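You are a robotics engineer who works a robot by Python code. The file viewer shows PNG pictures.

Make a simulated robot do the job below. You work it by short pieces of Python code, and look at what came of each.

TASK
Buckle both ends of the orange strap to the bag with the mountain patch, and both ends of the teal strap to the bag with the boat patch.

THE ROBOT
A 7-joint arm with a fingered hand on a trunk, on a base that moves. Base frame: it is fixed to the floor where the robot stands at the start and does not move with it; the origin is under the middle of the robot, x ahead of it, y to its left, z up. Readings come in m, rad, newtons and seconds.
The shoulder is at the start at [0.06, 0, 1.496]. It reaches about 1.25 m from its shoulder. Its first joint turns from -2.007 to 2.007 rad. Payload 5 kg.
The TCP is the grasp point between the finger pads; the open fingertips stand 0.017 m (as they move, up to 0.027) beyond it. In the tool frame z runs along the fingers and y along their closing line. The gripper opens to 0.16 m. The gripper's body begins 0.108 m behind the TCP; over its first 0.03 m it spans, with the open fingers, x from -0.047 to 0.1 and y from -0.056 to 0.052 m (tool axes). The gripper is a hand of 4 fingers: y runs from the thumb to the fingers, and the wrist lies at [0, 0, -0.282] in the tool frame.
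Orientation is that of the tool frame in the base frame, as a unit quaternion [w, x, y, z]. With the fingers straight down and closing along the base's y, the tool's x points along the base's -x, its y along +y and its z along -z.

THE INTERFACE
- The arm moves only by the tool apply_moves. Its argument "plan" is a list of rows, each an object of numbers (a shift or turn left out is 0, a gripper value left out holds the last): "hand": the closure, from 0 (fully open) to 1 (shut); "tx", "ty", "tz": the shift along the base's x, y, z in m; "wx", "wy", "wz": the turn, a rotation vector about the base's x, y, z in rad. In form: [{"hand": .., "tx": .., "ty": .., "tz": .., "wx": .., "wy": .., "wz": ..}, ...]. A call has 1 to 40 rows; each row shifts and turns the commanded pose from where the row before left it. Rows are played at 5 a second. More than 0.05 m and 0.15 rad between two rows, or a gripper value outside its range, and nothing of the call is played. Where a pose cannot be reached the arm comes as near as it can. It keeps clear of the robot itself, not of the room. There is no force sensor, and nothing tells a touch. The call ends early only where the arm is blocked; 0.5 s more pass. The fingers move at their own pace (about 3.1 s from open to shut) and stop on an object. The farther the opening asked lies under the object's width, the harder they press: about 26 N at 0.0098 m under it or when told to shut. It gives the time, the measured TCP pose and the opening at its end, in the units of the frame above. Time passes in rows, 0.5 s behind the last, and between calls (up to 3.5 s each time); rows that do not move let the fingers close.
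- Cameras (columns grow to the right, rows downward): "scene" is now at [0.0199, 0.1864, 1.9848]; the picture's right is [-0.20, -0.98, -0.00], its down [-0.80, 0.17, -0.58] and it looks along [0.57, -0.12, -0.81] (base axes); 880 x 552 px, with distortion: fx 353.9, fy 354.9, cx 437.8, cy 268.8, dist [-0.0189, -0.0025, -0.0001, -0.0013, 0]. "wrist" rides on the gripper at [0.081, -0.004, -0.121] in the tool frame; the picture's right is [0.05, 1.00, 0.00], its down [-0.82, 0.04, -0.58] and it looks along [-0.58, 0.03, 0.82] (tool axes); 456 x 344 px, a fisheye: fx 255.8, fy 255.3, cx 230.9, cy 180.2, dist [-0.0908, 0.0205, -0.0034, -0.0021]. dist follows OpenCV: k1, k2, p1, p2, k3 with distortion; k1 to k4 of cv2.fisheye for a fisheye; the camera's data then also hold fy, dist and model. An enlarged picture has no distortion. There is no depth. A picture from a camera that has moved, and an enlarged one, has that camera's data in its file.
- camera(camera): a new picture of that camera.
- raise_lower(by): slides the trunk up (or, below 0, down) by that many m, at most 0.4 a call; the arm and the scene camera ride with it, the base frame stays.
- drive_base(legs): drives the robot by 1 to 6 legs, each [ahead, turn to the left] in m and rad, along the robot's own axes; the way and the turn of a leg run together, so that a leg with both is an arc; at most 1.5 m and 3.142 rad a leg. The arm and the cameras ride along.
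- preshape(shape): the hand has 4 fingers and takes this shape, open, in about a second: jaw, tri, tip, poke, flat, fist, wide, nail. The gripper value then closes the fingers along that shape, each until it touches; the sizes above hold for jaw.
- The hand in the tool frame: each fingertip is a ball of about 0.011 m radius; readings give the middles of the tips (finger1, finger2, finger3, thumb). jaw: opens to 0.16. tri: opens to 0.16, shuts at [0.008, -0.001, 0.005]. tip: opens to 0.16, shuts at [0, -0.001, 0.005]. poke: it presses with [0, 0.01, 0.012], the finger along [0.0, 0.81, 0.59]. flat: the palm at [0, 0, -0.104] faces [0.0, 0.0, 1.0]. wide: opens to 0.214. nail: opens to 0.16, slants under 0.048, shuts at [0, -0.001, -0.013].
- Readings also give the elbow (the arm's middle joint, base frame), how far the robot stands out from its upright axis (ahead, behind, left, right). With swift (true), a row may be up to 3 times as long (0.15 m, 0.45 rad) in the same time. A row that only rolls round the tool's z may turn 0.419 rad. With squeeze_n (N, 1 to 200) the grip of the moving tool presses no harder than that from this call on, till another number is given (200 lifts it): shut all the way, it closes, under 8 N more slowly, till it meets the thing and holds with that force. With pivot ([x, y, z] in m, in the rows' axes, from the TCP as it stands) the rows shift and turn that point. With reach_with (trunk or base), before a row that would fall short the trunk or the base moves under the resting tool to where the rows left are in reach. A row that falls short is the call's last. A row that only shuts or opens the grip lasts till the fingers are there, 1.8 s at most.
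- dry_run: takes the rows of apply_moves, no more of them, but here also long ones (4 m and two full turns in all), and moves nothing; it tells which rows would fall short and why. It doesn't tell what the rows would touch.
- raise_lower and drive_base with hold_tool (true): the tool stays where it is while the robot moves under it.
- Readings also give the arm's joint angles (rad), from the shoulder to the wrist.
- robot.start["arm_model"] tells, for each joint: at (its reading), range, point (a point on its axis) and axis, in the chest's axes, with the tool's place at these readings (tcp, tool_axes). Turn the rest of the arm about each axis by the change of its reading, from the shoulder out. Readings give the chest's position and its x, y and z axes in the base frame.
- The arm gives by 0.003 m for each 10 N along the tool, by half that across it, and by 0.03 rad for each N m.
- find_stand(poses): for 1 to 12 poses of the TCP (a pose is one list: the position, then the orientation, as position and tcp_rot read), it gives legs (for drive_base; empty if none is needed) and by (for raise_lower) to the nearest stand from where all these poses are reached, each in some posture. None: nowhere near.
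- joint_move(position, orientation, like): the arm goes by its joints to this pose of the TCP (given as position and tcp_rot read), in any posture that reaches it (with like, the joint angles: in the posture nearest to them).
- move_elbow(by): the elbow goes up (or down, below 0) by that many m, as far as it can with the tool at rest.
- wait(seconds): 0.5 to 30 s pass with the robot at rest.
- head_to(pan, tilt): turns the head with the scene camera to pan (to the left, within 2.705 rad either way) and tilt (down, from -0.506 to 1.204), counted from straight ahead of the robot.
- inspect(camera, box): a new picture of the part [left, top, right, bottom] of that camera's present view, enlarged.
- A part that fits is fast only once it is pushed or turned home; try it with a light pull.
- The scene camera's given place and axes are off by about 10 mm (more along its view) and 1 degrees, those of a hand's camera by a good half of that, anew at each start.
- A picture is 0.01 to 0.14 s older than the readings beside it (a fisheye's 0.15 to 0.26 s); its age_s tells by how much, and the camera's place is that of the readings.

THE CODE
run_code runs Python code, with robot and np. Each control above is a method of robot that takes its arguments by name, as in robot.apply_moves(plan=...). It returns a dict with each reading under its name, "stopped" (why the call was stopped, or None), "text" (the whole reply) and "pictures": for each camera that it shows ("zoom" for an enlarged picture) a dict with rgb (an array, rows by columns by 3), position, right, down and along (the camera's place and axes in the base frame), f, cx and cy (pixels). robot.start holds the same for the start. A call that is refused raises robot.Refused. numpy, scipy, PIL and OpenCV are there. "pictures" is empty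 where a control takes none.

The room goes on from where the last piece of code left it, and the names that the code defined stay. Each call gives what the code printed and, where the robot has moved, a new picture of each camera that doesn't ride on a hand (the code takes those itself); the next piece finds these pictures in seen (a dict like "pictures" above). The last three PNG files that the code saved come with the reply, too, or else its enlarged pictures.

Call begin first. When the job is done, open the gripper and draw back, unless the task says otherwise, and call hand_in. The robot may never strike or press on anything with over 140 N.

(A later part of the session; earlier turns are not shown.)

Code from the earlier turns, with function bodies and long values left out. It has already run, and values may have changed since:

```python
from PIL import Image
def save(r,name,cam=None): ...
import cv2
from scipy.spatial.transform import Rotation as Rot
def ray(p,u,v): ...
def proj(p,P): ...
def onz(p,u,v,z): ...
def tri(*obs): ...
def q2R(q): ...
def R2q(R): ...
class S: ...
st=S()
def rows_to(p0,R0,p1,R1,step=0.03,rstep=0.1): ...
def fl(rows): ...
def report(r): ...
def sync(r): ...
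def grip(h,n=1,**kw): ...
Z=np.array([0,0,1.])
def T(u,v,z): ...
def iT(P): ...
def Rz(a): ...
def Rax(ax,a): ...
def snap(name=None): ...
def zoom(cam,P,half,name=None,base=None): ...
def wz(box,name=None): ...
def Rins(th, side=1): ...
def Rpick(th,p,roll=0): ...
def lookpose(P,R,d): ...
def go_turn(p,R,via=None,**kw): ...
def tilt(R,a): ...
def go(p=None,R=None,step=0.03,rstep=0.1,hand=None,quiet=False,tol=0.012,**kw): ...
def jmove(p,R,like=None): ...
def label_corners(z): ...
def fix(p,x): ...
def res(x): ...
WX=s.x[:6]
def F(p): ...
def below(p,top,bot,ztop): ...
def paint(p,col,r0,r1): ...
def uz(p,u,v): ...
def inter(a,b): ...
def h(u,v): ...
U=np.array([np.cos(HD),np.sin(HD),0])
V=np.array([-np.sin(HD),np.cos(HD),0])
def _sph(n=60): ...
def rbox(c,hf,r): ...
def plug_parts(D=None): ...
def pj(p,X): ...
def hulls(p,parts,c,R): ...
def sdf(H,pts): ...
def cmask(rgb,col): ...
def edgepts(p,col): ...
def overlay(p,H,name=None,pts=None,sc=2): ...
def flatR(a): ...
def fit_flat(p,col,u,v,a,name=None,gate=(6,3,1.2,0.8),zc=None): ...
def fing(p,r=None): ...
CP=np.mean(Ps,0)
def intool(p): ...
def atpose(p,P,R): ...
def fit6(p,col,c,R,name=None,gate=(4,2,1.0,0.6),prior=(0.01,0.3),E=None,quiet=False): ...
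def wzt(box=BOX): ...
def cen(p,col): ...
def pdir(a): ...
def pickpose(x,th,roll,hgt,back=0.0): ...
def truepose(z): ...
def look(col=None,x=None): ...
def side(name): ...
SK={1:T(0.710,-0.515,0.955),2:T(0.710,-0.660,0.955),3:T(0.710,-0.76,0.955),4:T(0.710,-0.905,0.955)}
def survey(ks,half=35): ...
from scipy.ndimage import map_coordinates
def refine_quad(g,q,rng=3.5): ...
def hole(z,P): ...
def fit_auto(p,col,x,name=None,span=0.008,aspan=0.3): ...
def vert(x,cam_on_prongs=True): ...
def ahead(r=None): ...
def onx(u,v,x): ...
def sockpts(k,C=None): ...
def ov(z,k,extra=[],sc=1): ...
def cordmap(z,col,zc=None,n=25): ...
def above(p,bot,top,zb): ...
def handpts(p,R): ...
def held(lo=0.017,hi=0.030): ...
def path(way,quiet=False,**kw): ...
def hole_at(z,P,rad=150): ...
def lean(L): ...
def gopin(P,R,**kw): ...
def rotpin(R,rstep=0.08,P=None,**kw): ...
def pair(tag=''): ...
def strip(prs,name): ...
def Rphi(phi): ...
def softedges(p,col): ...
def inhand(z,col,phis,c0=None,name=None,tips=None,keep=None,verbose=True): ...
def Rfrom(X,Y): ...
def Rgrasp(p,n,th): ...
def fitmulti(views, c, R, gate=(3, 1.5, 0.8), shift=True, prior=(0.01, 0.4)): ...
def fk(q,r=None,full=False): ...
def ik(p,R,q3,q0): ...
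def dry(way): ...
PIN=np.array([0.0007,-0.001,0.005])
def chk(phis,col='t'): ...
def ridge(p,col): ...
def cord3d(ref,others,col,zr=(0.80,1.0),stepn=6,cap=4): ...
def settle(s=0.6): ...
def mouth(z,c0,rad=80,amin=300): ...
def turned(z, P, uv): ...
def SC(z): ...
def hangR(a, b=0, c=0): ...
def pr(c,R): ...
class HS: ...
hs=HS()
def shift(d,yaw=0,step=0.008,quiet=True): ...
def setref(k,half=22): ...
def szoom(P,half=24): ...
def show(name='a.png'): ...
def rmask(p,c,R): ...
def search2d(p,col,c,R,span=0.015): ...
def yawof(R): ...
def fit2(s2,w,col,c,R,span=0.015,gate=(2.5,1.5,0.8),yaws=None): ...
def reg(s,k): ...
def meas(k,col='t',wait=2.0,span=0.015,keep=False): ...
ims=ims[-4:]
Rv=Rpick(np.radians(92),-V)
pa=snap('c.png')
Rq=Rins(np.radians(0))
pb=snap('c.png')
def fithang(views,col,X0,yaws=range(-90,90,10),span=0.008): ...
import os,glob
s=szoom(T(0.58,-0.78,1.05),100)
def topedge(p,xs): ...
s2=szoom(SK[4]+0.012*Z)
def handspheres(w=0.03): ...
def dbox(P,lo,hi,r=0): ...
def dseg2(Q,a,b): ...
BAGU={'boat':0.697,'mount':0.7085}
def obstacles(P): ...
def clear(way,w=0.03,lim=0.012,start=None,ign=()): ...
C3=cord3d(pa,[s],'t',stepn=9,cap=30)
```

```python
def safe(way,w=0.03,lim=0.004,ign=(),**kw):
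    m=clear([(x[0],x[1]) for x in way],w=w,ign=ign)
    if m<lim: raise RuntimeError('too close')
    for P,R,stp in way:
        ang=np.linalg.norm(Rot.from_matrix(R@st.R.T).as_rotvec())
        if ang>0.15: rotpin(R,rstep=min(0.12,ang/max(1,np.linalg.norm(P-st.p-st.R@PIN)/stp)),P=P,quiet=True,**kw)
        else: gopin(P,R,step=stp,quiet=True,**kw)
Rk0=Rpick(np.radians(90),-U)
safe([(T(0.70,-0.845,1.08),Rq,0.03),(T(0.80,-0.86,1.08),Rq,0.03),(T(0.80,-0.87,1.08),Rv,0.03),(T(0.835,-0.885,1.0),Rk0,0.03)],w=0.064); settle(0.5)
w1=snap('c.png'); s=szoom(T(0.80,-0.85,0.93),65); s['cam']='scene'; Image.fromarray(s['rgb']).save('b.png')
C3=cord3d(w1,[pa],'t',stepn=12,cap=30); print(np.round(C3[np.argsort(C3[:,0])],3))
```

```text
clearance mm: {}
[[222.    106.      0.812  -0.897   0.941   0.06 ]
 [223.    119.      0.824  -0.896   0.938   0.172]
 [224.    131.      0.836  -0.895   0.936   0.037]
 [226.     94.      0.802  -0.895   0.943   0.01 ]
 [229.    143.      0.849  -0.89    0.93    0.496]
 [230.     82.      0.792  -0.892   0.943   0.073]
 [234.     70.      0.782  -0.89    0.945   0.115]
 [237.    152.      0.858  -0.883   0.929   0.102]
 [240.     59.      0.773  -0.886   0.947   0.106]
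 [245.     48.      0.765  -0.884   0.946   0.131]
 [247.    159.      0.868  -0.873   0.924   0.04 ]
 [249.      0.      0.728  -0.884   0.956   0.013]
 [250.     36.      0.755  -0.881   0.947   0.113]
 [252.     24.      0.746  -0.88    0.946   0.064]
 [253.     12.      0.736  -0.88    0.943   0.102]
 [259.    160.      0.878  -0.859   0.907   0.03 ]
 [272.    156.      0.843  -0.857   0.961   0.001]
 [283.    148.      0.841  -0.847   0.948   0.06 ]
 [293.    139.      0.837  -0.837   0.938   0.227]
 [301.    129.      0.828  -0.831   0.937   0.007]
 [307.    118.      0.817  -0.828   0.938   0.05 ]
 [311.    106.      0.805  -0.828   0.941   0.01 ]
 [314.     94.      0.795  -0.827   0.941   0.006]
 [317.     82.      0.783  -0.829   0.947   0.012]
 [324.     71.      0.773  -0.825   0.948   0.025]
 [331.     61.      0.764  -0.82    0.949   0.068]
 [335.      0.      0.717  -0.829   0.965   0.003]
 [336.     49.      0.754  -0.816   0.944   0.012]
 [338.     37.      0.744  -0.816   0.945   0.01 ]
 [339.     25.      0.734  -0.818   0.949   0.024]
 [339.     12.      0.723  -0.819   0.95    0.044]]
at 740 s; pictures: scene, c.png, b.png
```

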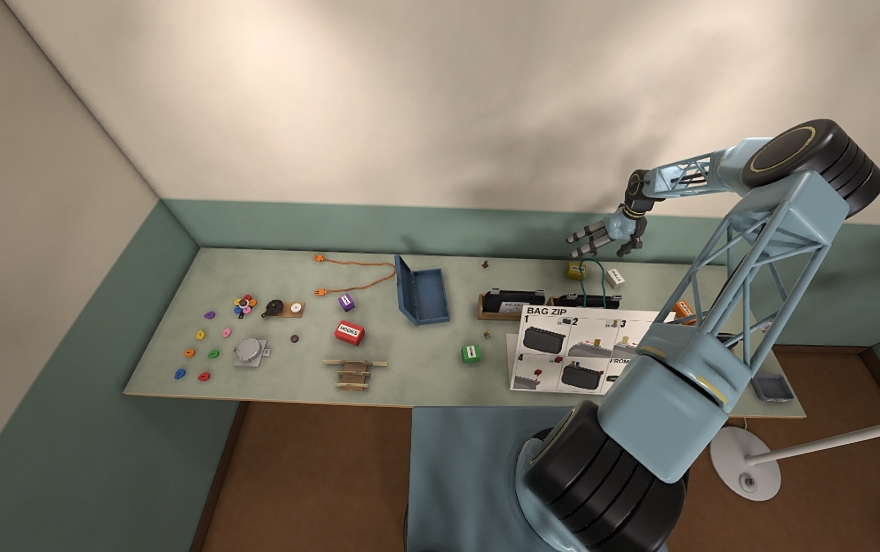

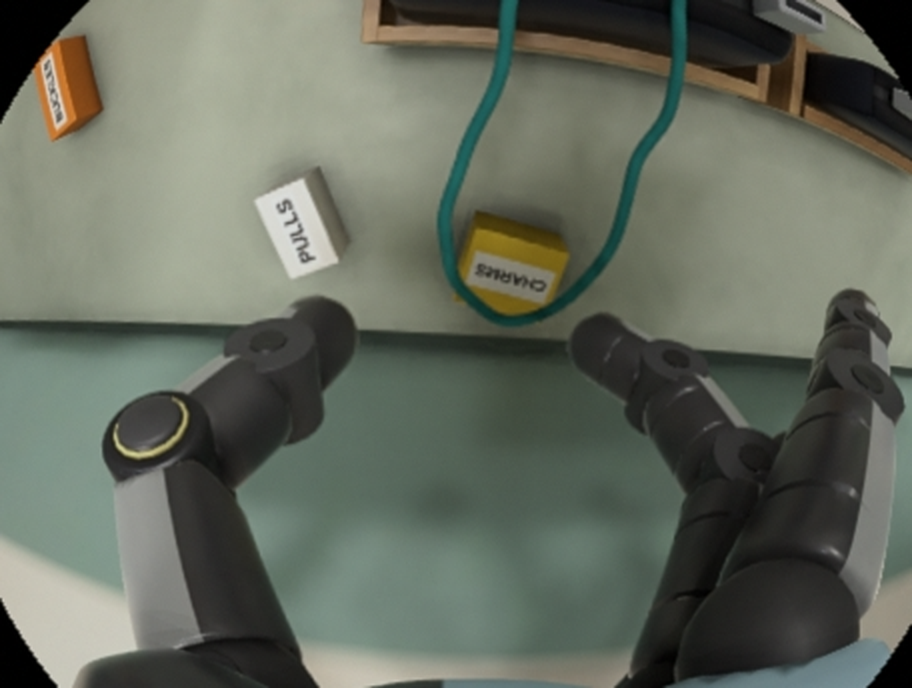

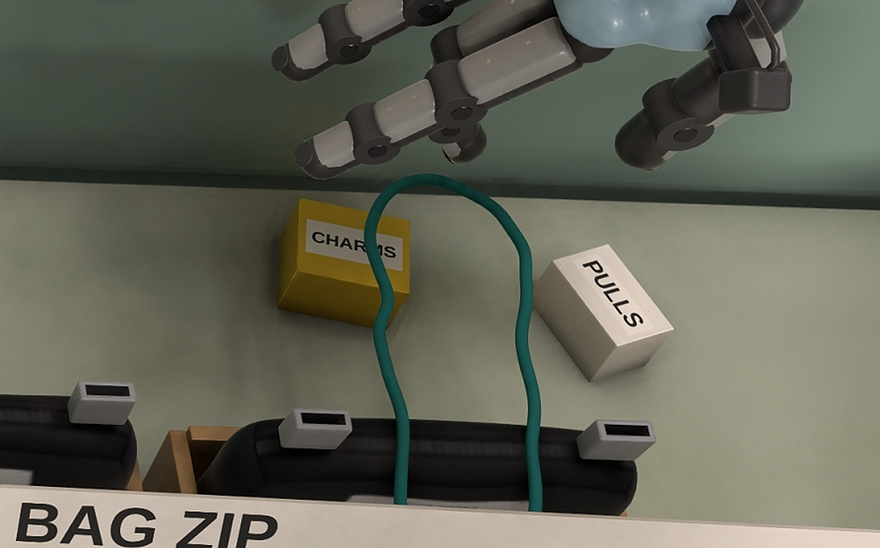

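```python
safe([(T(0.828,-0.910,0.98),Rk0,0.02),(T(0.828,-0.910,0.912),Rk0,0.012),(T(0.852,-0.908,0.908),Rk0,0.008),(T(0.886,-0.906,0.895),Rk0,0.005)],w=0.064); settle(0.8)
w1=snap()
safe([(T(0.886,-0.906,0.868),Rk0,0.005)],w=0.064); settle(0.8)
w2=snap(); s=szoom(T(0.78,-0.85,0.92),65); Image.fromarray(s['rgb']).save('b.png')
Image.fromarray(np.hstack([w1['rgb'],w2['rgb']])).resize((1368,516),Image.BICUBIC).save('a.png')
```

```text
clearance mm: {}
  clearance mm: {}
at 749 s; pictures: scene, b.png, a.png
```

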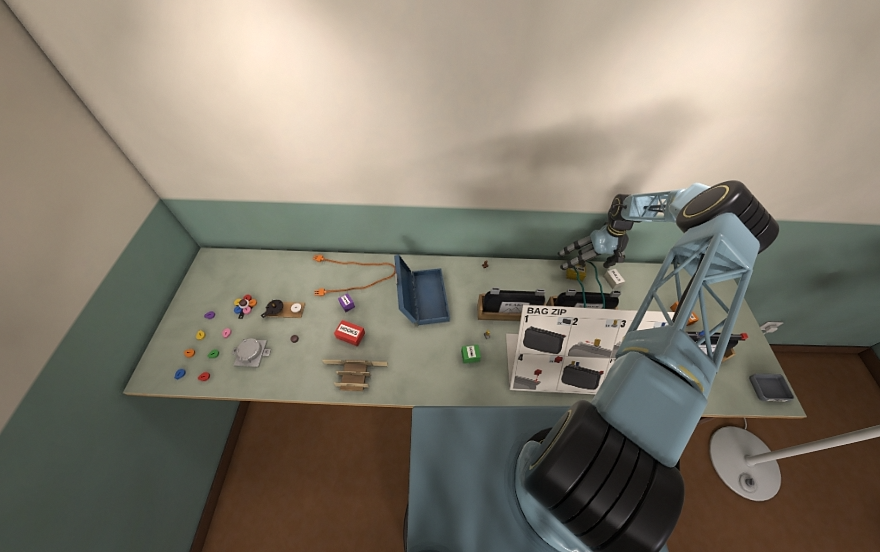

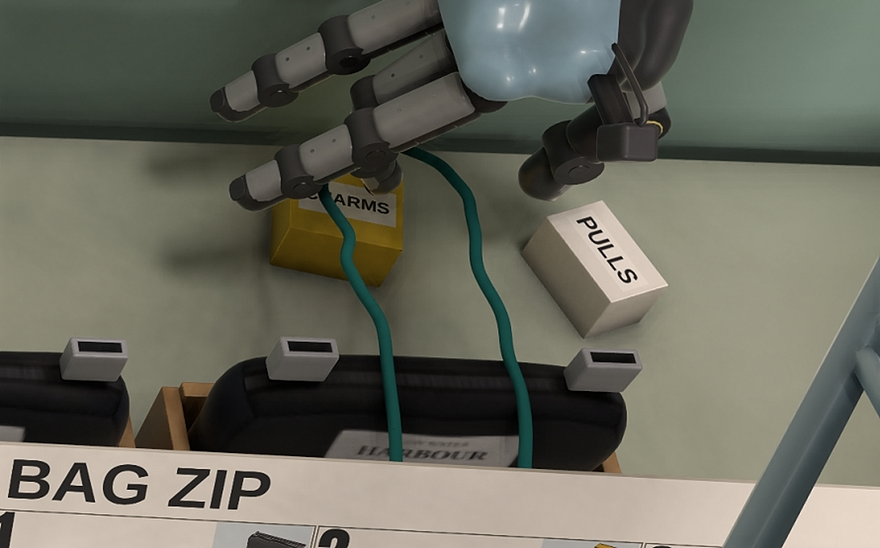

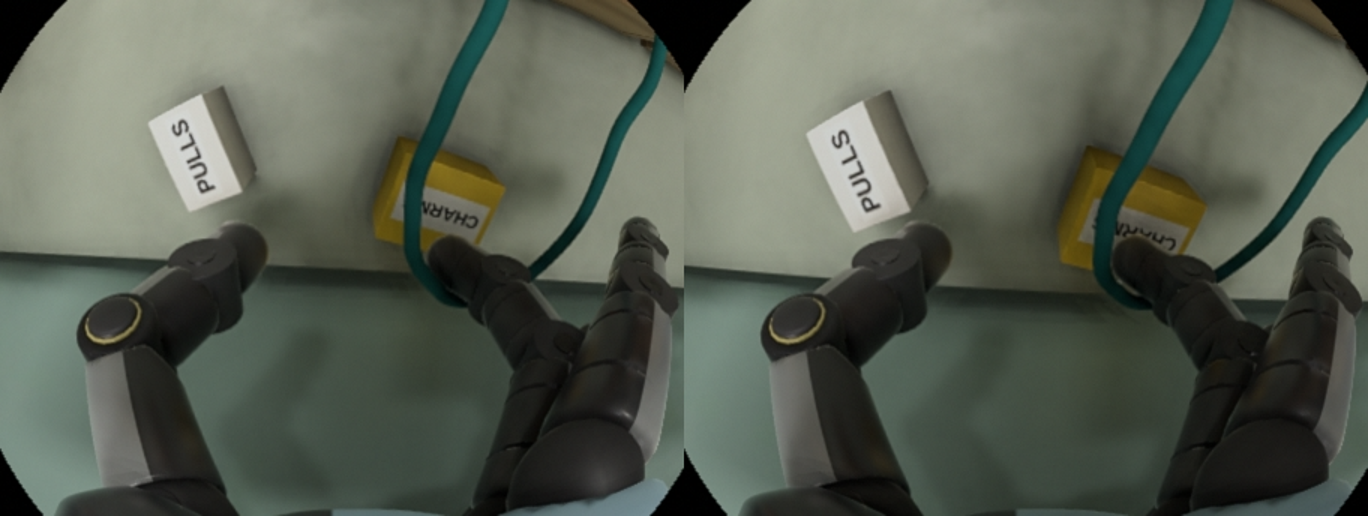

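```python
Rk1=Rpick(np.radians(95),-U)
safe([(T(0.906,-0.906,0.866),Rk1,0.004)],w=0.064); settle(0.6)
w1=snap()
safe([(T(0.87,-0.902,0.866),Rk1,0.005),(T(0.85,-0.905,0.90),Rk1,0.008),(T(0.84,-0.905,0.99),Rk1,0.015)],w=0.064); settle(1.0)
s=szoom(T(0.78,-0.85,0.92),65); Image.fromarray(s['rgb']).save('b.png')
safe([(T(0.80,-0.87,1.08),Rv,0.03),(T(0.76,-0.87,1.08),Rv,0.03)],w=0.064); settle(0.8)
pa=snap('c.png'); za=zoom('wrist',T(0.655,-0.845,0.90),45,'a.png')
```

```text
clearance mm: {}
  clearance mm: {}
  clearance mm: {}
at 762 s; pictures: scene, b.png, c.png, a.png
```

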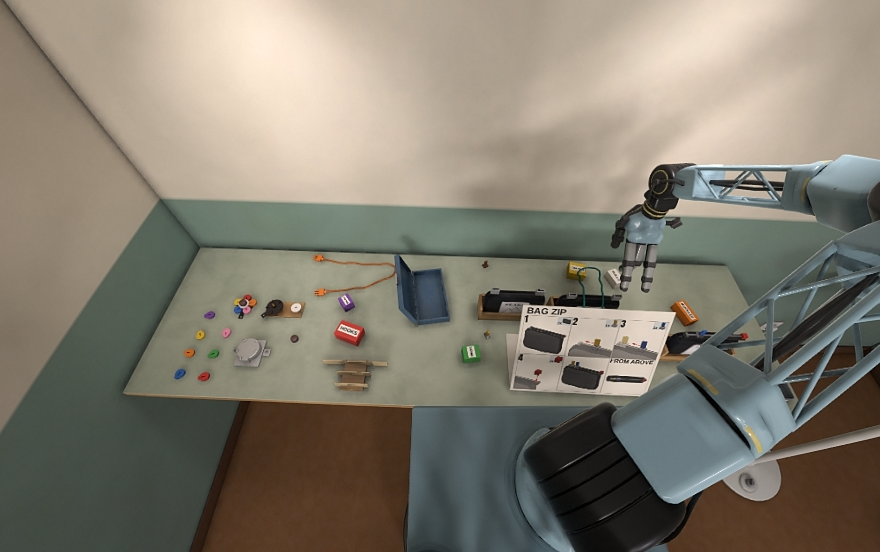

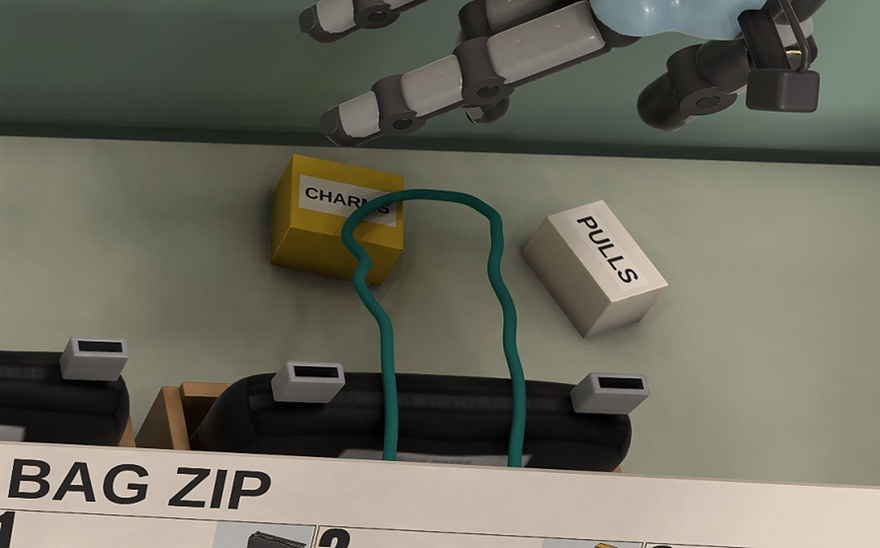

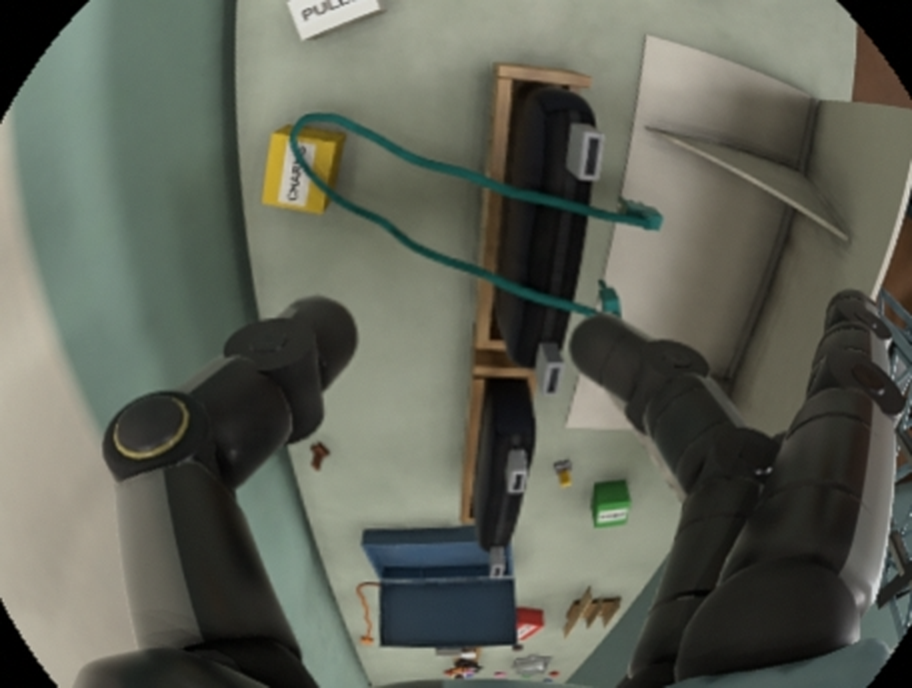

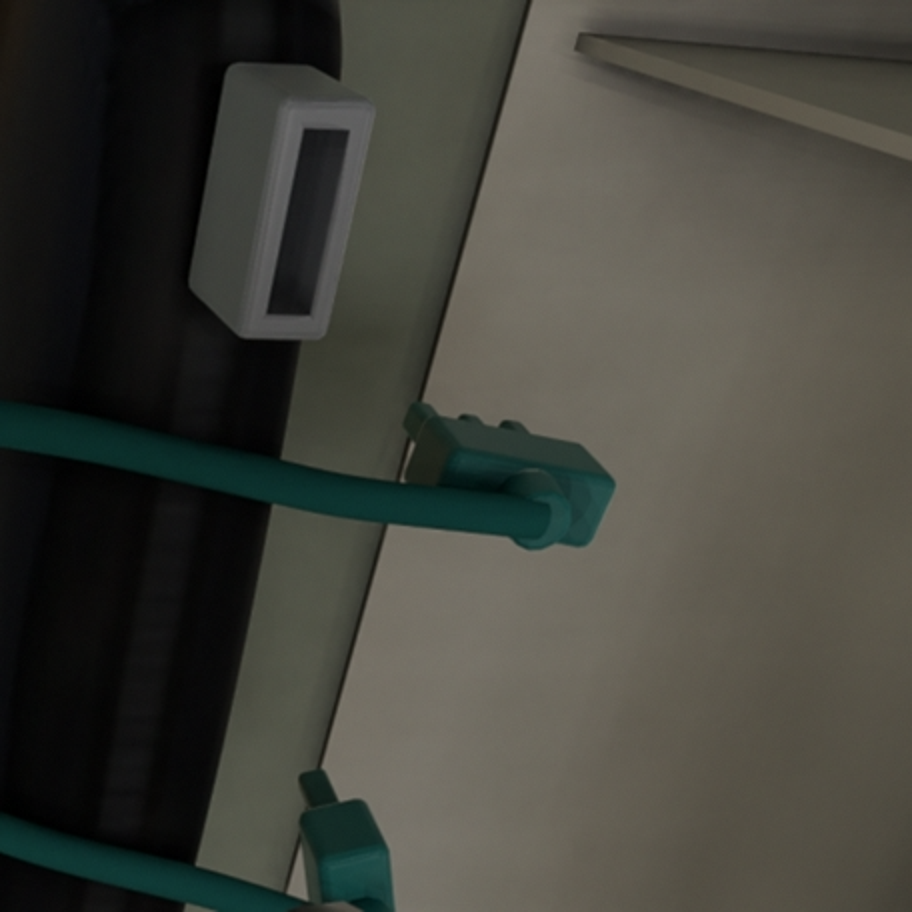

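```python
Rg=Rins(np.radians(10))
grip(0.78,1)
safe([(T(0.76,-0.86,1.09),Rg,0.03),(T(0.675,-0.90,1.0),Rg,0.02)],w=0.036); settle(0.8)
z1=zoom('wrist',T(0.645,-0.83,0.91),60)
safe([(T(0.665,-0.845,0.985),Rg,0.02)],w=0.036); settle(0.8)
z2=zoom('wrist',T(0.645,-0.83,0.91),60); pb=snap('c.png')
Image.fromarray(np.hstack([z1['rgb'],z2['rgb']])).save('a.png')
```

```text
grip 0.78 w 0.0352 tips [[0.0295, 0.1239, -0.0139], [-0.0002, 0.0259, 0.005], [-0.0302, 0.1232, -0.0137], [-0.0001, -0.0287, 0.0034]] None
  clearance mm: {}
  clearance mm: {}
at 772 s; pictures: scene, c.png, a.png
```

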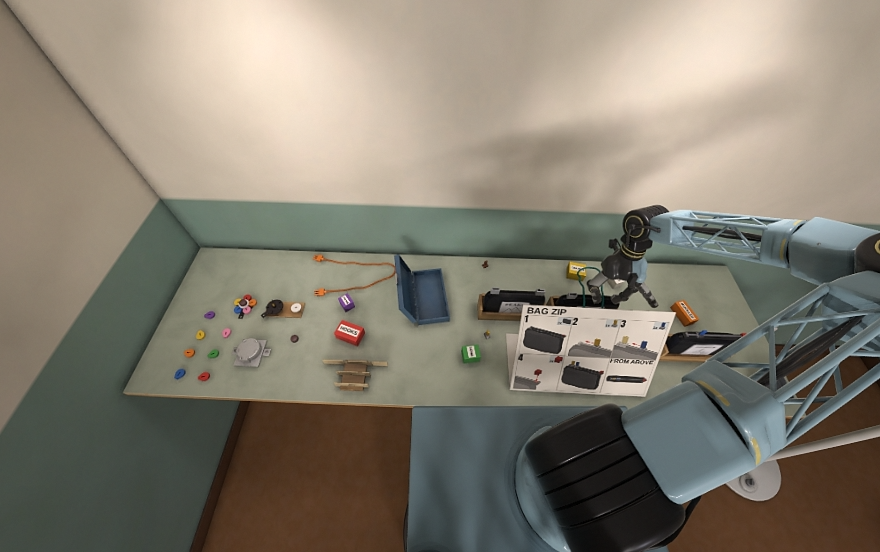

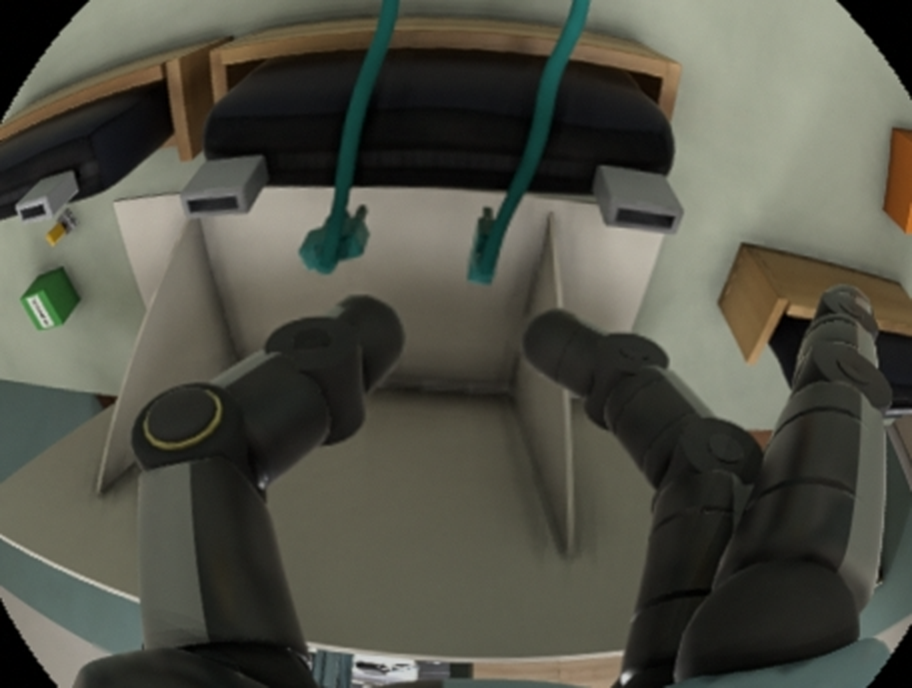

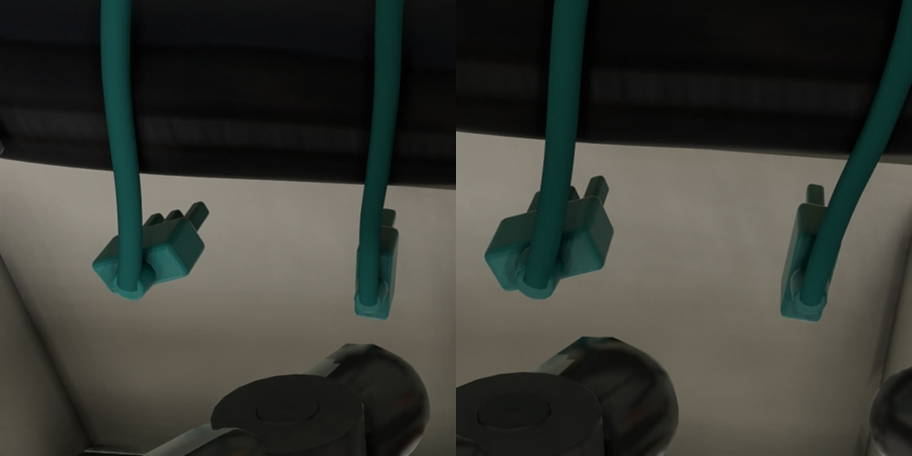

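```python
XB,e=tri((F(z1),377,265),(F(z2),810-456,258)); XA,e2=tri((F(z1),150,252),(F(z2),550-456,245)); print(iT(XB),e,iT(XA),e2)
cB,RB,o1=fithang([F(z2),F(z1)],'t',XB,span=0.004); cA,RA,o2=fithang([F(z2),F(z1)],'t',XA,span=0.004)
Image.fromarray(np.vstack([np.hstack(o1),np.hstack(o2)])).save('a.png')
for th in (8,12,18):
    Rg=Rins(np.radians(th)); print(th); clear([(cB,Rg)],w=0.03,start=(cB-0.06*Rg[:,2],Rg),lim=0.03)
    C,r,nm=handspheres(0.03); X=cB+(C-PIN)@Rg.T; dd=np.linalg.norm(X-(cA+0.017*Z),axis=1)-r; print('  to A relief',dd.min().round(3),nm[dd.argmin()])
```

```text
[ 0.6388 -0.857   0.8931] [0.0004, 0.0004] [ 0.6496 -0.7902  0.9106] [0.0005, 0.0005]
sc 121 centre [ 0.6224 -0.8588  0.8754] yaw 82.3 dir 0.142 -0.069 sh [-6.3 -0.7]
sc 222 centre [ 0.6518 -0.7911  0.9147] yaw 21.1 dir -0.026 0.006 sh [1.1 0.3]
8
  clearance mm: {'card': (10, 'palm'), 'strutR': (15, 'fingertip'), 'boat': (10, 'idle1'), 'cradleB': (9, 'idle1'), 'S4': (13, 'idle1')}
  to A relief 0.004 thumbK
12
  clearance mm: {'card': (22, 'palm'), 'strutR': (16, 'fingertip'), 'boat': (5, 'idle1'), 'cradleB': (8, 'idle1'), 'S4': (6, 'idle1')}
  to A relief -0.0 thumbK
18
  clearance mm: {'strutR': (16, 'fingertip'), 'boat': (-2, 'idle1'), 'cradleB': (8, 'idle1'), 'S3': (25, 'thumbK'), 'S4': (-4, 'idle1')}
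  to A relief -0.005 thumbK
at 772 s; pictures: a.png
```

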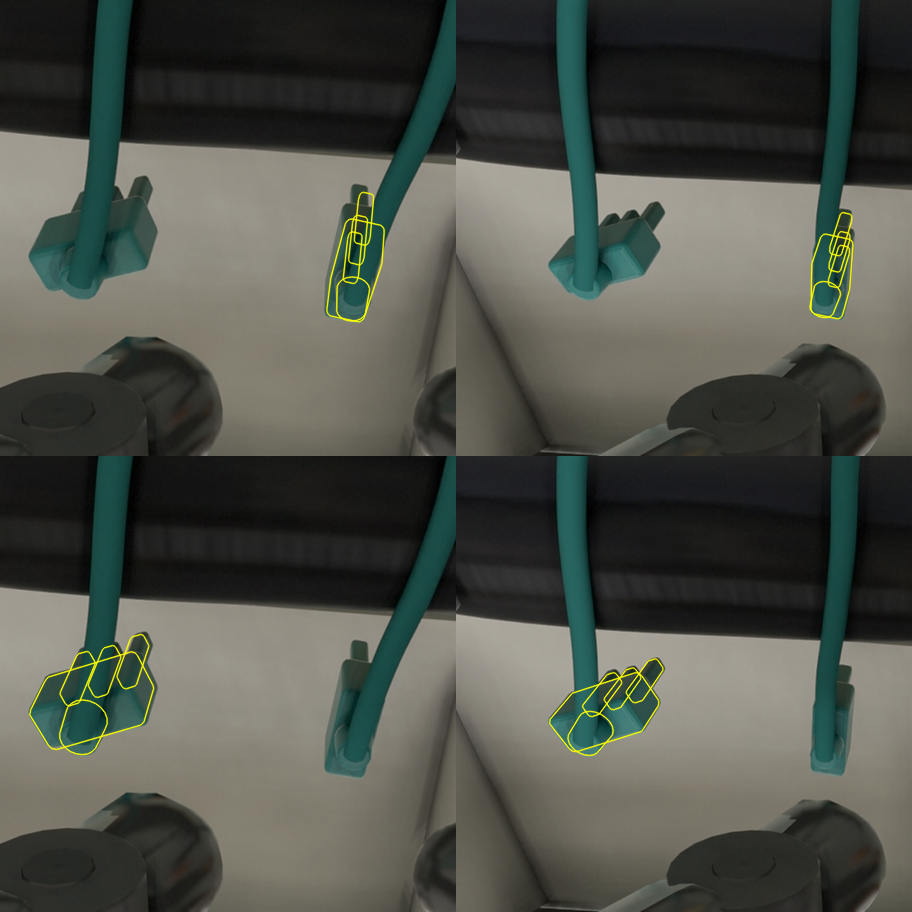

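```python
for (x,y) in [(359,192),(350,215),(345,240),(335,300),(300,250),(300,100),(359,175)]: print((x,y),z2['rgb'][y-1:y+2,x-1:x+2].reshape(-1,3).mean(0).round())
def chroma(rgb,col):
    a=cv2.GaussianBlur(rgb.astype(np.float32),(0,0),0.7); r,g,b=a[...,0],a[...,1],a[...,2]
    return ((r-(g+b)/2)/(r+(g+b)/2+25)-0.08)*0.7 if col=='o' else ((g+0.5*b)/1.5-r)/((g+0.5*b)/1.5+r+25)
def cmask(rgb,col): return chroma(rgb,col)>(0.05 if col=='t' else 0.06)
def softedges(p,col):
    m=cv2.morphologyEx(cmask(p['rgb'],col).astype(np.uint8),cv2.MORPH_OPEN,np.ones((3,3),np.uint8))
    m2=cv2.resize(cv2.GaussianBlur(m.astype(np.float32),(0,0),0.8),None,fx=2,fy=2)>0.5
    cs,_=cv2.findContours(m2.astype(np.uint8),cv2.RETR_LIST,cv2.CHAIN_APPROX_NONE); out=[]
    a=cv2.GaussianBlur(p['rgb'].astype(np.float32),(0,0),0.8); ts=np.linspace(-3.5,3.5,15)
    for c in cs:
        if len(c)<60: continue
        P=(c[:,0].astype(float)-0.5)/2; t=np.roll(P,-5,0)-np.roll(P,5,0); n=np.stack([t[:,1],-t[:,0]],1); n/=np.linalg.norm(n,axis=1)[:,None]+1e-9
        P,n=P[::3],n[::3]; Q=P[:,None]+ts[None,:,None]*n[:,None]
        pr_=np.stack([map_coordinates(a[...,k],[Q[...,1],Q[...,0]],order=1,mode='nearest') for k in range(3)],-1)
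        gr=np.linalg.norm(np.gradient(pr_,axis=1),axis=2)**4+1e-9
        out.append(P+n*((gr*ts).sum(1)/gr.sum(1))[:,None])
    P=np.concatenate(out); H,W=m.shape; k=(P[:,0]>3)&(P[:,0]<W-4)&(P[:,1]>3)&(P[:,1]<H-4)
    return P[k]
cB,RB,o1=fithang([F(z2),F(z1)],'t',XB,span=0.004); cA,RA,o2=fithang([F(z2),F(z1)],'t',XA,span=0.004)
Image.fromarray(np.vstack([np.hstack(o1),np.hstack([overlay(z,[],pts=softedges(z,'t'),sc=1) for z in (z2,z1)])])).save('a.png')
for th in (5,8,12):
    Rg=Rins(np.radians(th)); print(th); clear([(cB,Rg)],w=0.03,start=(cB-0.06*Rg[:,2],Rg),lim=0.03)
    C,r,nm=handspheres(0.03); X=cB+(C-PIN)@Rg.T; dd=np.linalg.norm(X-(cA+0.017*Z),axis=1)-r; print('  to A relief',dd.min().round(3),nm[dd.argmin()])
```

```text
(359, 192) [29. 42. 31.]
(350, 215) [29. 40. 30.]
(345, 240) [24. 58. 52.]
(335, 300) [33. 62. 58.]
(300, 250) [124. 118. 108.]
(300, 100) [22. 21. 20.]
(359, 175) [122. 117. 105.]
sc 196 centre [ 0.6347 -0.857   0.8915] yaw 82.9 dir 0.059 -0.013 sh [-1.1 -0.1]
sc 333 centre [ 0.6556 -0.7931  0.92  ] yaw 19.9 dir -0.020 -0.001 sh [2.2 0.3]
5
  clearance mm: {'card': (11, 'palm'), 'strutR': (29, 'idle3'), 'boat': (12, 'idle1'), 'cradleB': (15, 'idle1'), 'S4': (9, 'idle1')}
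  to A relief 0.001 thumbK
8
  clearance mm: {'card': (19, 'palm'), 'boat': (10, 'idle1'), 'cradleB': (14, 'idle1'), 'S4': (6, 'idle1')}
  to A relief -0.002 thumbK
12
  clearance mm: {'boat': (7, 'idle1'), 'cradleB': (13, 'idle1'), 'S3': (26, 'thumbK'), 'S4': (2, 'idle1')}
  to A relief -0.005 thumbK
at 772 s; pictures: a.png
```

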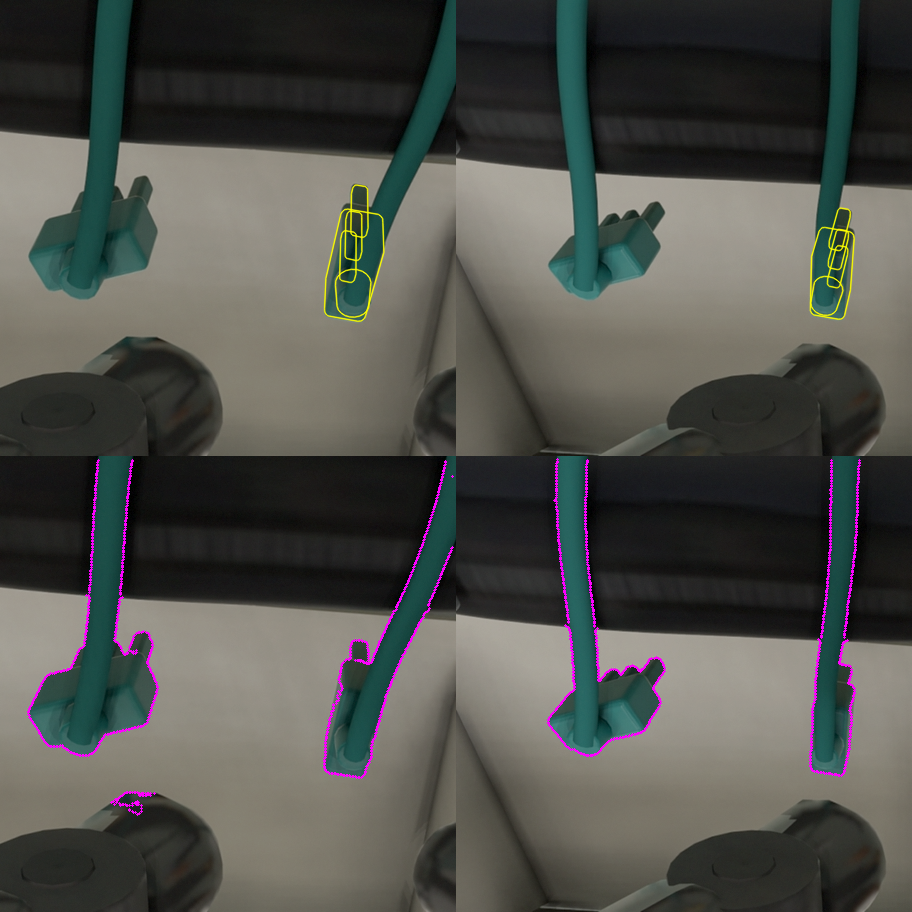

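```python
def fithang(views,col,X0,yaws=range(-90,90,10),span=0.008,shift=False,tilt=0.02):
    best=None
    for a_ in yaws:
        Rr=hangR(np.radians(a_)); r=[search2d(v,col,X0,Rr,span) for v in views]; sc=sum(x[1] for x in r)
        if best is None or sc>best[0]: best=(sc,Rr,r)
    if len(views)>1: c1,e=tri(*[(v,*x[0]) for v,x in zip(views,best[2])])
    else: o,d=ray(views[0],*best[2][0][0]); c1=o+d*((X0-o)@d)
    sc,(c,R),ov_,sh=fitmulti([(v,softedges(v,col)) for v in views],c1,best[1],gate=(2.5,1.5,0.8),shift=shift,prior=(0.01,np.array([0.4,tilt/4,tilt/4])))
    print('sc %.0f'%sc,'centre',iT(c),'yaw %.1f'%np.degrees(yawof(R)),'dir %.3f %.3f'%(R[:,0]@U,R[:,0]@V),'sh',np.round(sh*1000,1)); return c,R,ov_
cB,RB,o1=fithang([F(z2),F(z1)],'t',XB,span=0.004); cA,RA,o2=fithang([F(z2),F(z1)],'t',XA,span=0.004)
c3,R3,o3=fithang([F(z2),F(z1),F(za)],'t',cB,span=0.008,shift=True)
c4,R4,o4=fithang([F(z2)],'t',cB,span=0.004)
Image.fromarray(np.vstack([np.hstack(o1+o4),np.hstack(o3)])).save('a.png')
```

```text
sc 165 centre [ 0.6376 -0.8568  0.8951] yaw 82.5 dir 0.003 -0.003 sh [-0.  0.]
sc 201 centre [ 0.6509 -0.7914  0.9132] yaw 18.0 dir 0.004 -0.010 sh [0. 0.]
sc 279 centre [ 0.6377 -0.8568  0.8953] yaw 83.1 dir 0.008 -0.011 sh [ 0.   0.  -4.4  2.2]
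sc 109 centre [ 0.6388 -0.8566  0.8969] yaw 83.9 dir -0.002 -0.018 sh []
at 772 s; pictures: a.png
```

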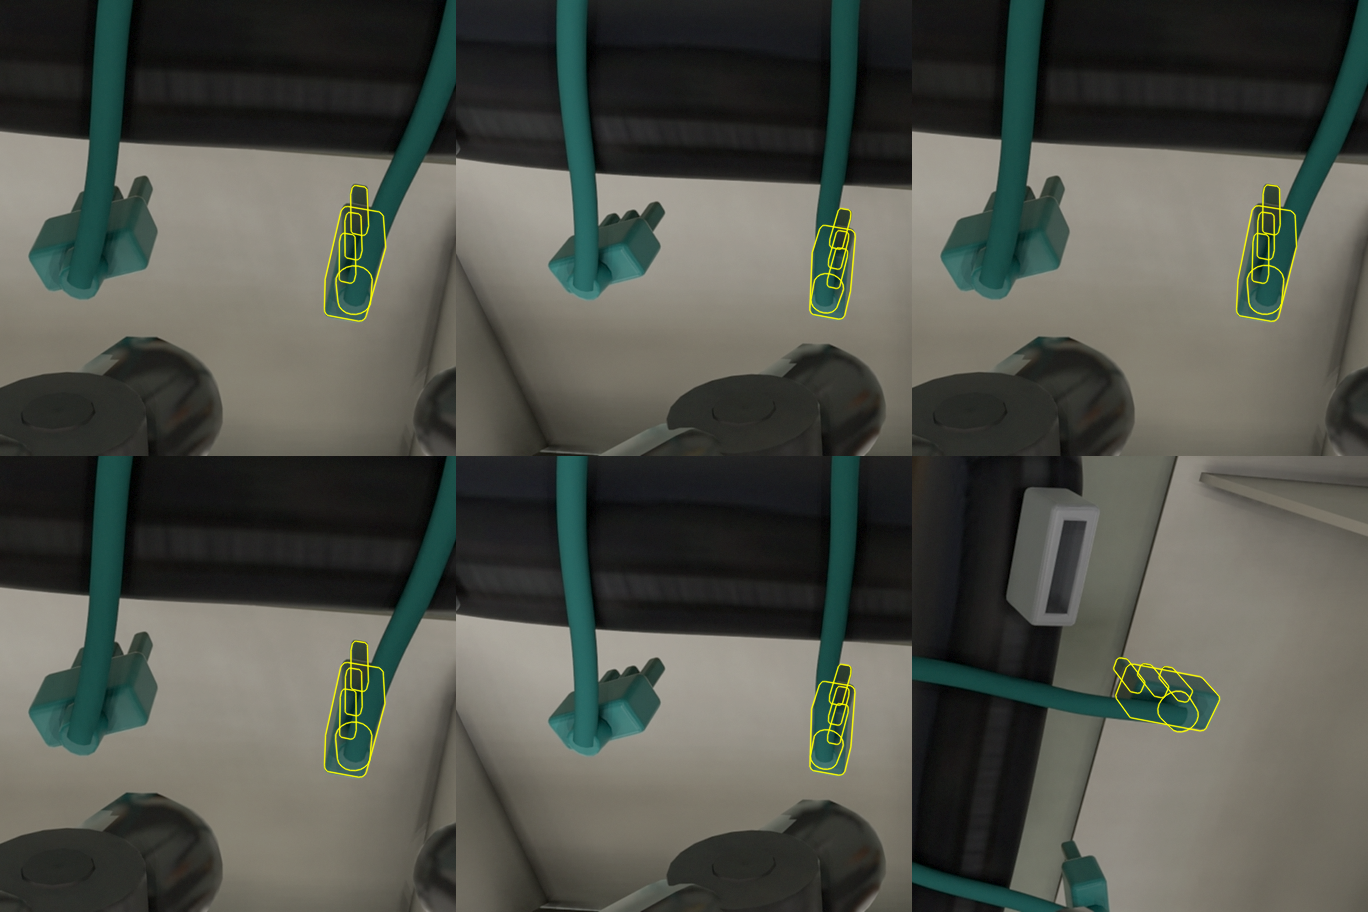

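```python
print([ (j['range']) for j in robot.start['arm_model']['joints']] if 'joints' in robot.start['arm_model'] else robot.start['arm_model'].keys())
Rg=Rz(np.radians(-7))@Rins(np.radians(8)); Pg=cB+0.0025*Z
Ri=Rz(np.radians(90))@Rins(np.radians(8))
clear([(Pg,Rg),(Pg+T(0.01,-0.01,0.10),Rg),(T(0.70,-0.90,1.0),Ri),(SK[4]+0.012*Z,Ri)],w=0.03,start=(Pg-0.06*Rg[:,2],Rg),lim=0.02)
dry([(Pg,Rg),(Pg+T(0.01,-0.01,0.10),Rg),(T(0.70,-0.90,1.0),Ri),(SK[4]+0.012*Z,Ri)])
grip(0.81,1)
safe([(Pg-0.075*Rg[:,2],Rg,0.02),(Pg-0.028*Rg[:,2],Rg,0.01)],w=0.03); settle(0.8)
z3=zoom('wrist',cB,45); Pt,Rt=truepose(z3); print('true-cmd',iT(Pt-st.p))
c5,R5,o5=fithang([F(z3)],'t',cB,span=0.006,yaws=range(60,110,10))
c6,R6,o6=fithang([F(z3),F(z1)],'t',cB,span=0.006,yaws=range(60,110,10))
Image.fromarray(np.hstack(o5+o6)).save('a.png'); snap('c.png');
```

```text
dict_keys(['at', 'range', 'point', 'axis', 'slides', 'tcp', 'tool_axes'])
  clearance mm: {'card': (13, 'idle3'), 'boat': (14, 'thumbK'), 'S4': (11, 'thumbtip')}
6 every row is in reach
fingertips at the last pose, as now bent (base frame): [[0.989, -0.674, 0.977], [0.905, -0.726, 0.961], [1.005, -0.731, 0.987], [0.848, -0.739, 0.964]]
grip 0.81 w 0.0296 tips [[0.0304, 0.1244, -0.0148], [-0.0001, 0.0254, 0.0062], [-0.0296, 0.125, -0.0166], [0.0001, -0.028, 0.0039]] None
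  clearance mm: {}
true-cmd [-0.0019 -0.0032  0.0008]
sc 277 centre [ 0.6372 -0.856   0.8952] yaw 82.5 dir 0.003 0.015 sh []
sc 325 centre [ 0.6352 -0.8558  0.8926] yaw 82.9 dir 0.003 0.010 sh [ 0. -0.]
at 776 s; pictures: scene, a.png, c.png
```

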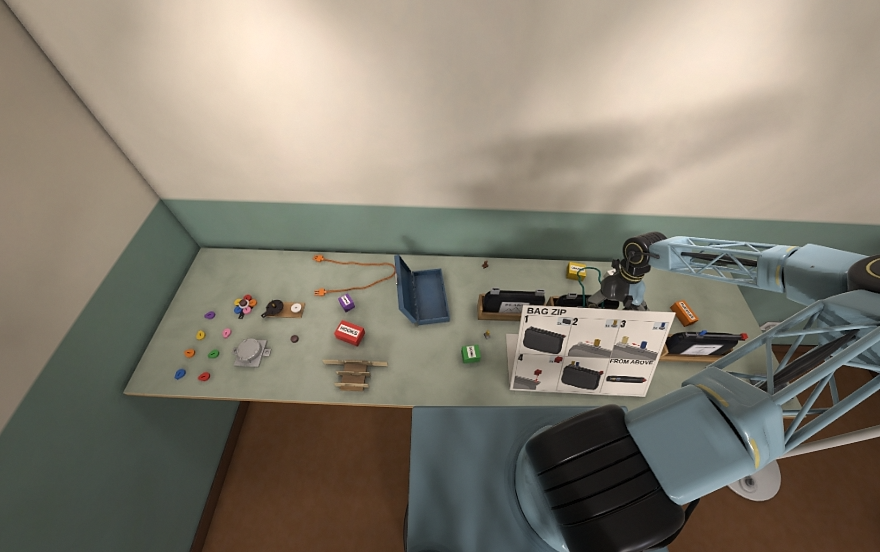

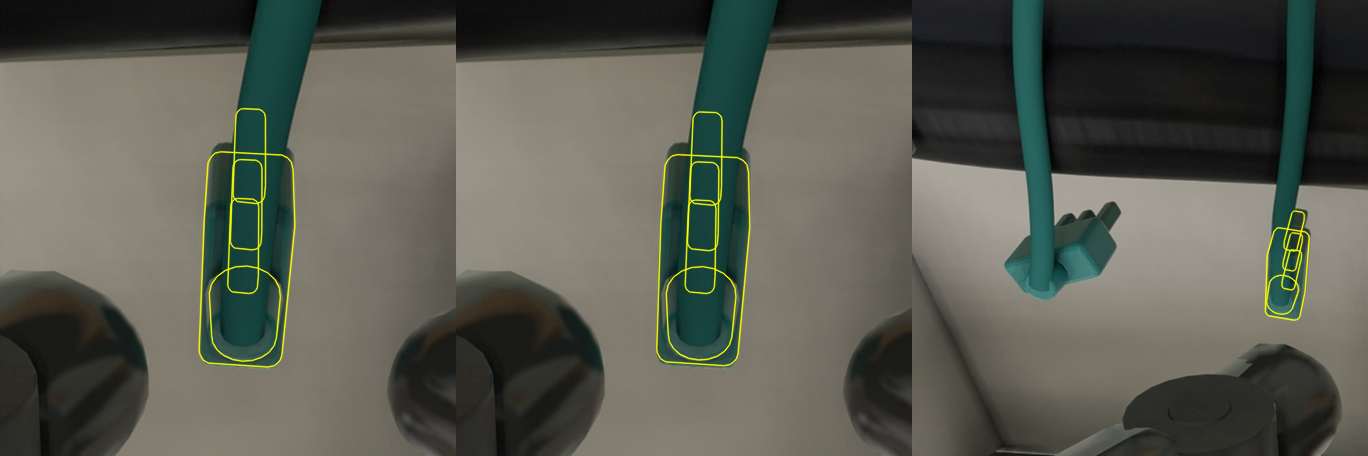

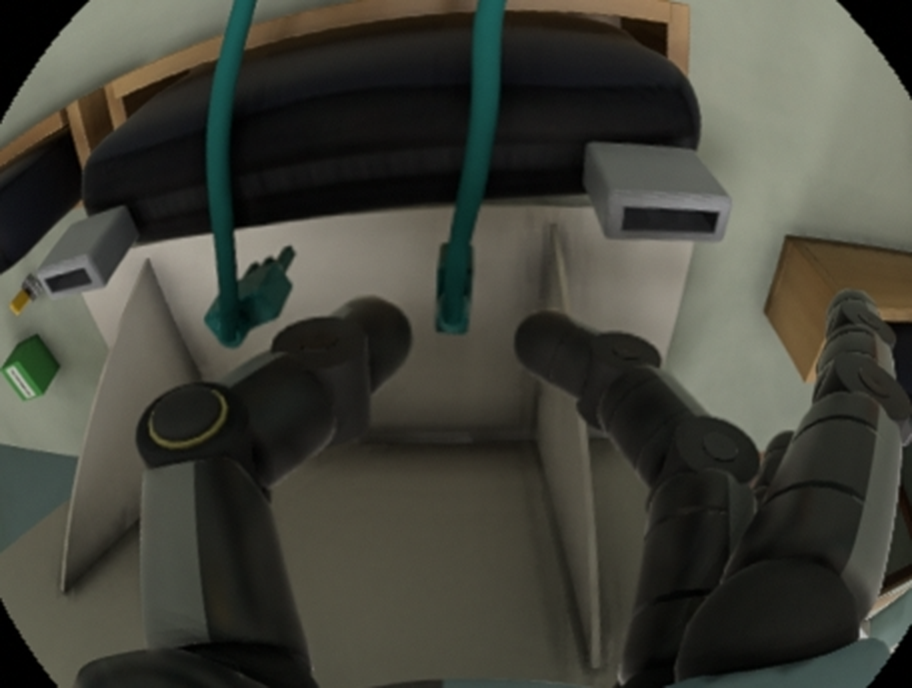

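```python
off=Pt-st.p
Pg=T(0.6385,-0.856,0.8985)
safe([(Pg-off,Rg,0.006)],w=0.03); settle(0.8)
z4=wzt(); Pt,Rt=truepose(z4); print('pinch true',iT(Pt+Rt@PIN))
c5,R5,o5=fithang([F(z4)],'t',cB,span=0.008,yaws=range(60,110,10))
Image.fromarray(np.hstack(o5+[z4['rgb']])).save('a.png'); snap('c.png');
```

```text
clearance mm: {'boat': (11, 'thumb'), 'S4': (10, 'idle1')}
pinch true [ 0.6382 -0.8546  0.8995]
sc 172 centre [ 0.6398 -0.854   0.8972] yaw 82.3 dir 0.002 -0.000 sh []
at 779 s; pictures: scene, a.png, c.png
```

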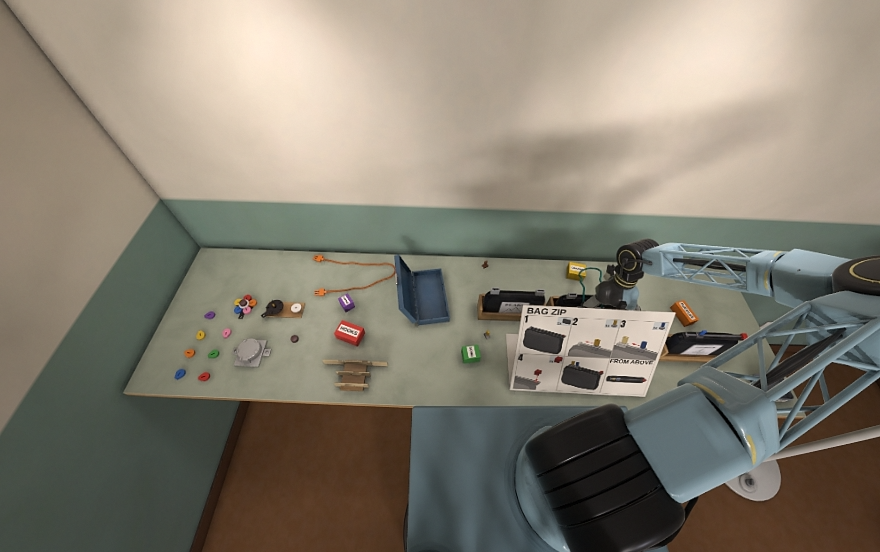

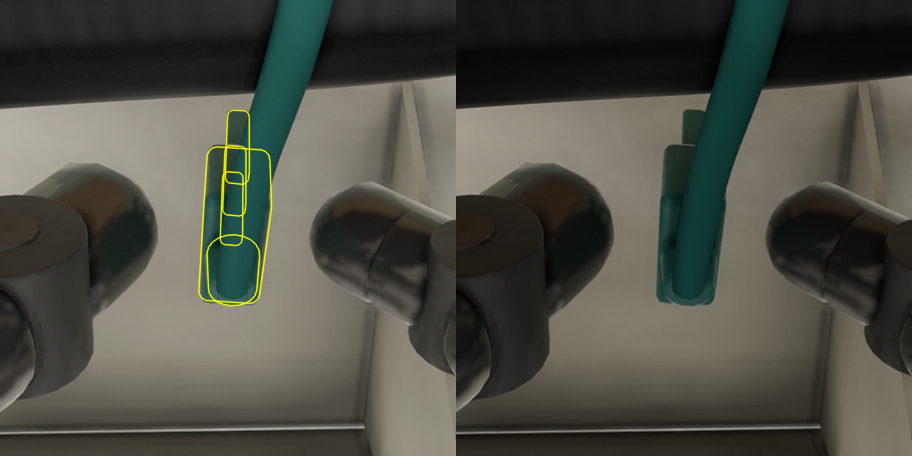

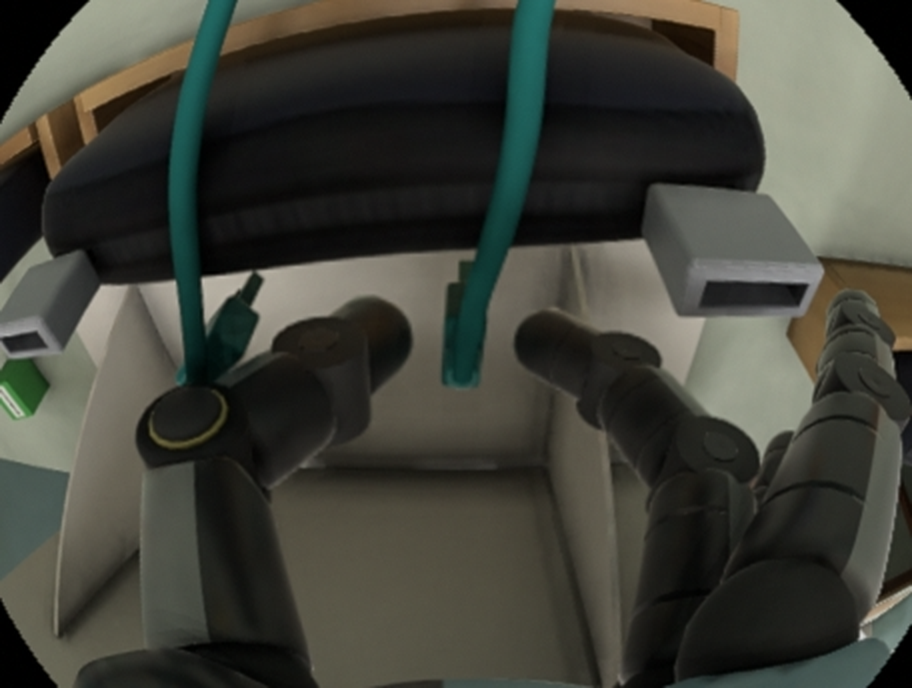

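```python
def Rthick(phi):
    a=np.radians(phi); X=np.array([np.sin(a),0,np.cos(a)]); Zp=np.array([0,1.,0]); return np.stack([X,np.cross(Zp,X),Zp],1)
def inhand2(z,col,c0,R0_,prior=(0.003,0.15),add=True):
    p=intool(z); E=softedges(p,col); tips=np.array(st.last['fingertips'])
    for cen_ in (tips[1],tips[3]):
        q=pj(p,cen_[None])[0]; rr=0.0105*p['f']/np.linalg.norm(cen_-CP); E=E[np.linalg.norm(E-q,axis=1)>rr+2]
    sc,(c,R),ov_,_=fitmulti([(p,E)],c0,R0_,gate=(2.5,1.2,0.7),prior=prior); X=R[:,0]
    print('  in hand sc %.0f'%sc,'centre',np.round(c*1000,1),'phi %.1f'%np.degrees(np.arctan2(X[0],X[2])),'pinch in plug',np.round((PIN-c)@R*1000,1),'X.y %.3f Y.y %.3f'%(R[1,0],R[1,1]),'w',st.last['gripper_width'],'t',st.last['time'])
    if add: ims.append(ov_[0])
    return c,R
go(st.p+T(0.0012,0,0),quiet=True)
grip(1.0,3,squeeze_n=10); settle(0.6)
ims=[]
z=wzt(); ch,Rh_=inhand2(z,'t',PIN+[0,0,0.002],Rthick(8))
settle(3); z=wzt(); ch,Rh_=inhand2(z,'t',ch,Rh_); ims.append(z['rgb']); print(st.last['fingertips'])
show()
```

```text
grip 1.0 w 0.0074 tips [[0.0291, 0.1025, -0.0006], [-0.0003, 0.0131, 0.0055], [-0.0298, 0.1049, 0.0], [-0.0007, -0.0154, 0.004]] None
  in hand sc 129 centre [ 2.8 -1.4  4.4] phi 7.7 pinch in plug [ 0.2 -2.1  0.5] X.y -0.067 Y.y 0.018 w 0.0074 t 781.8
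  in hand sc 130 centre [ 2.9 -1.4  4.2] phi 7.5 pinch in plug [ 0.5 -2.3  0.5] X.y -0.067 Y.y 0.018 w 0.0074 t 784.8
[[0.0296, 0.0966, 0.0046], [-0.0003, 0.0131, 0.0055], [-0.0303, 0.0989, 0.0035], [-0.0007, -0.0154, 0.004]]
at 785 s; pictures: scene, a.png
```

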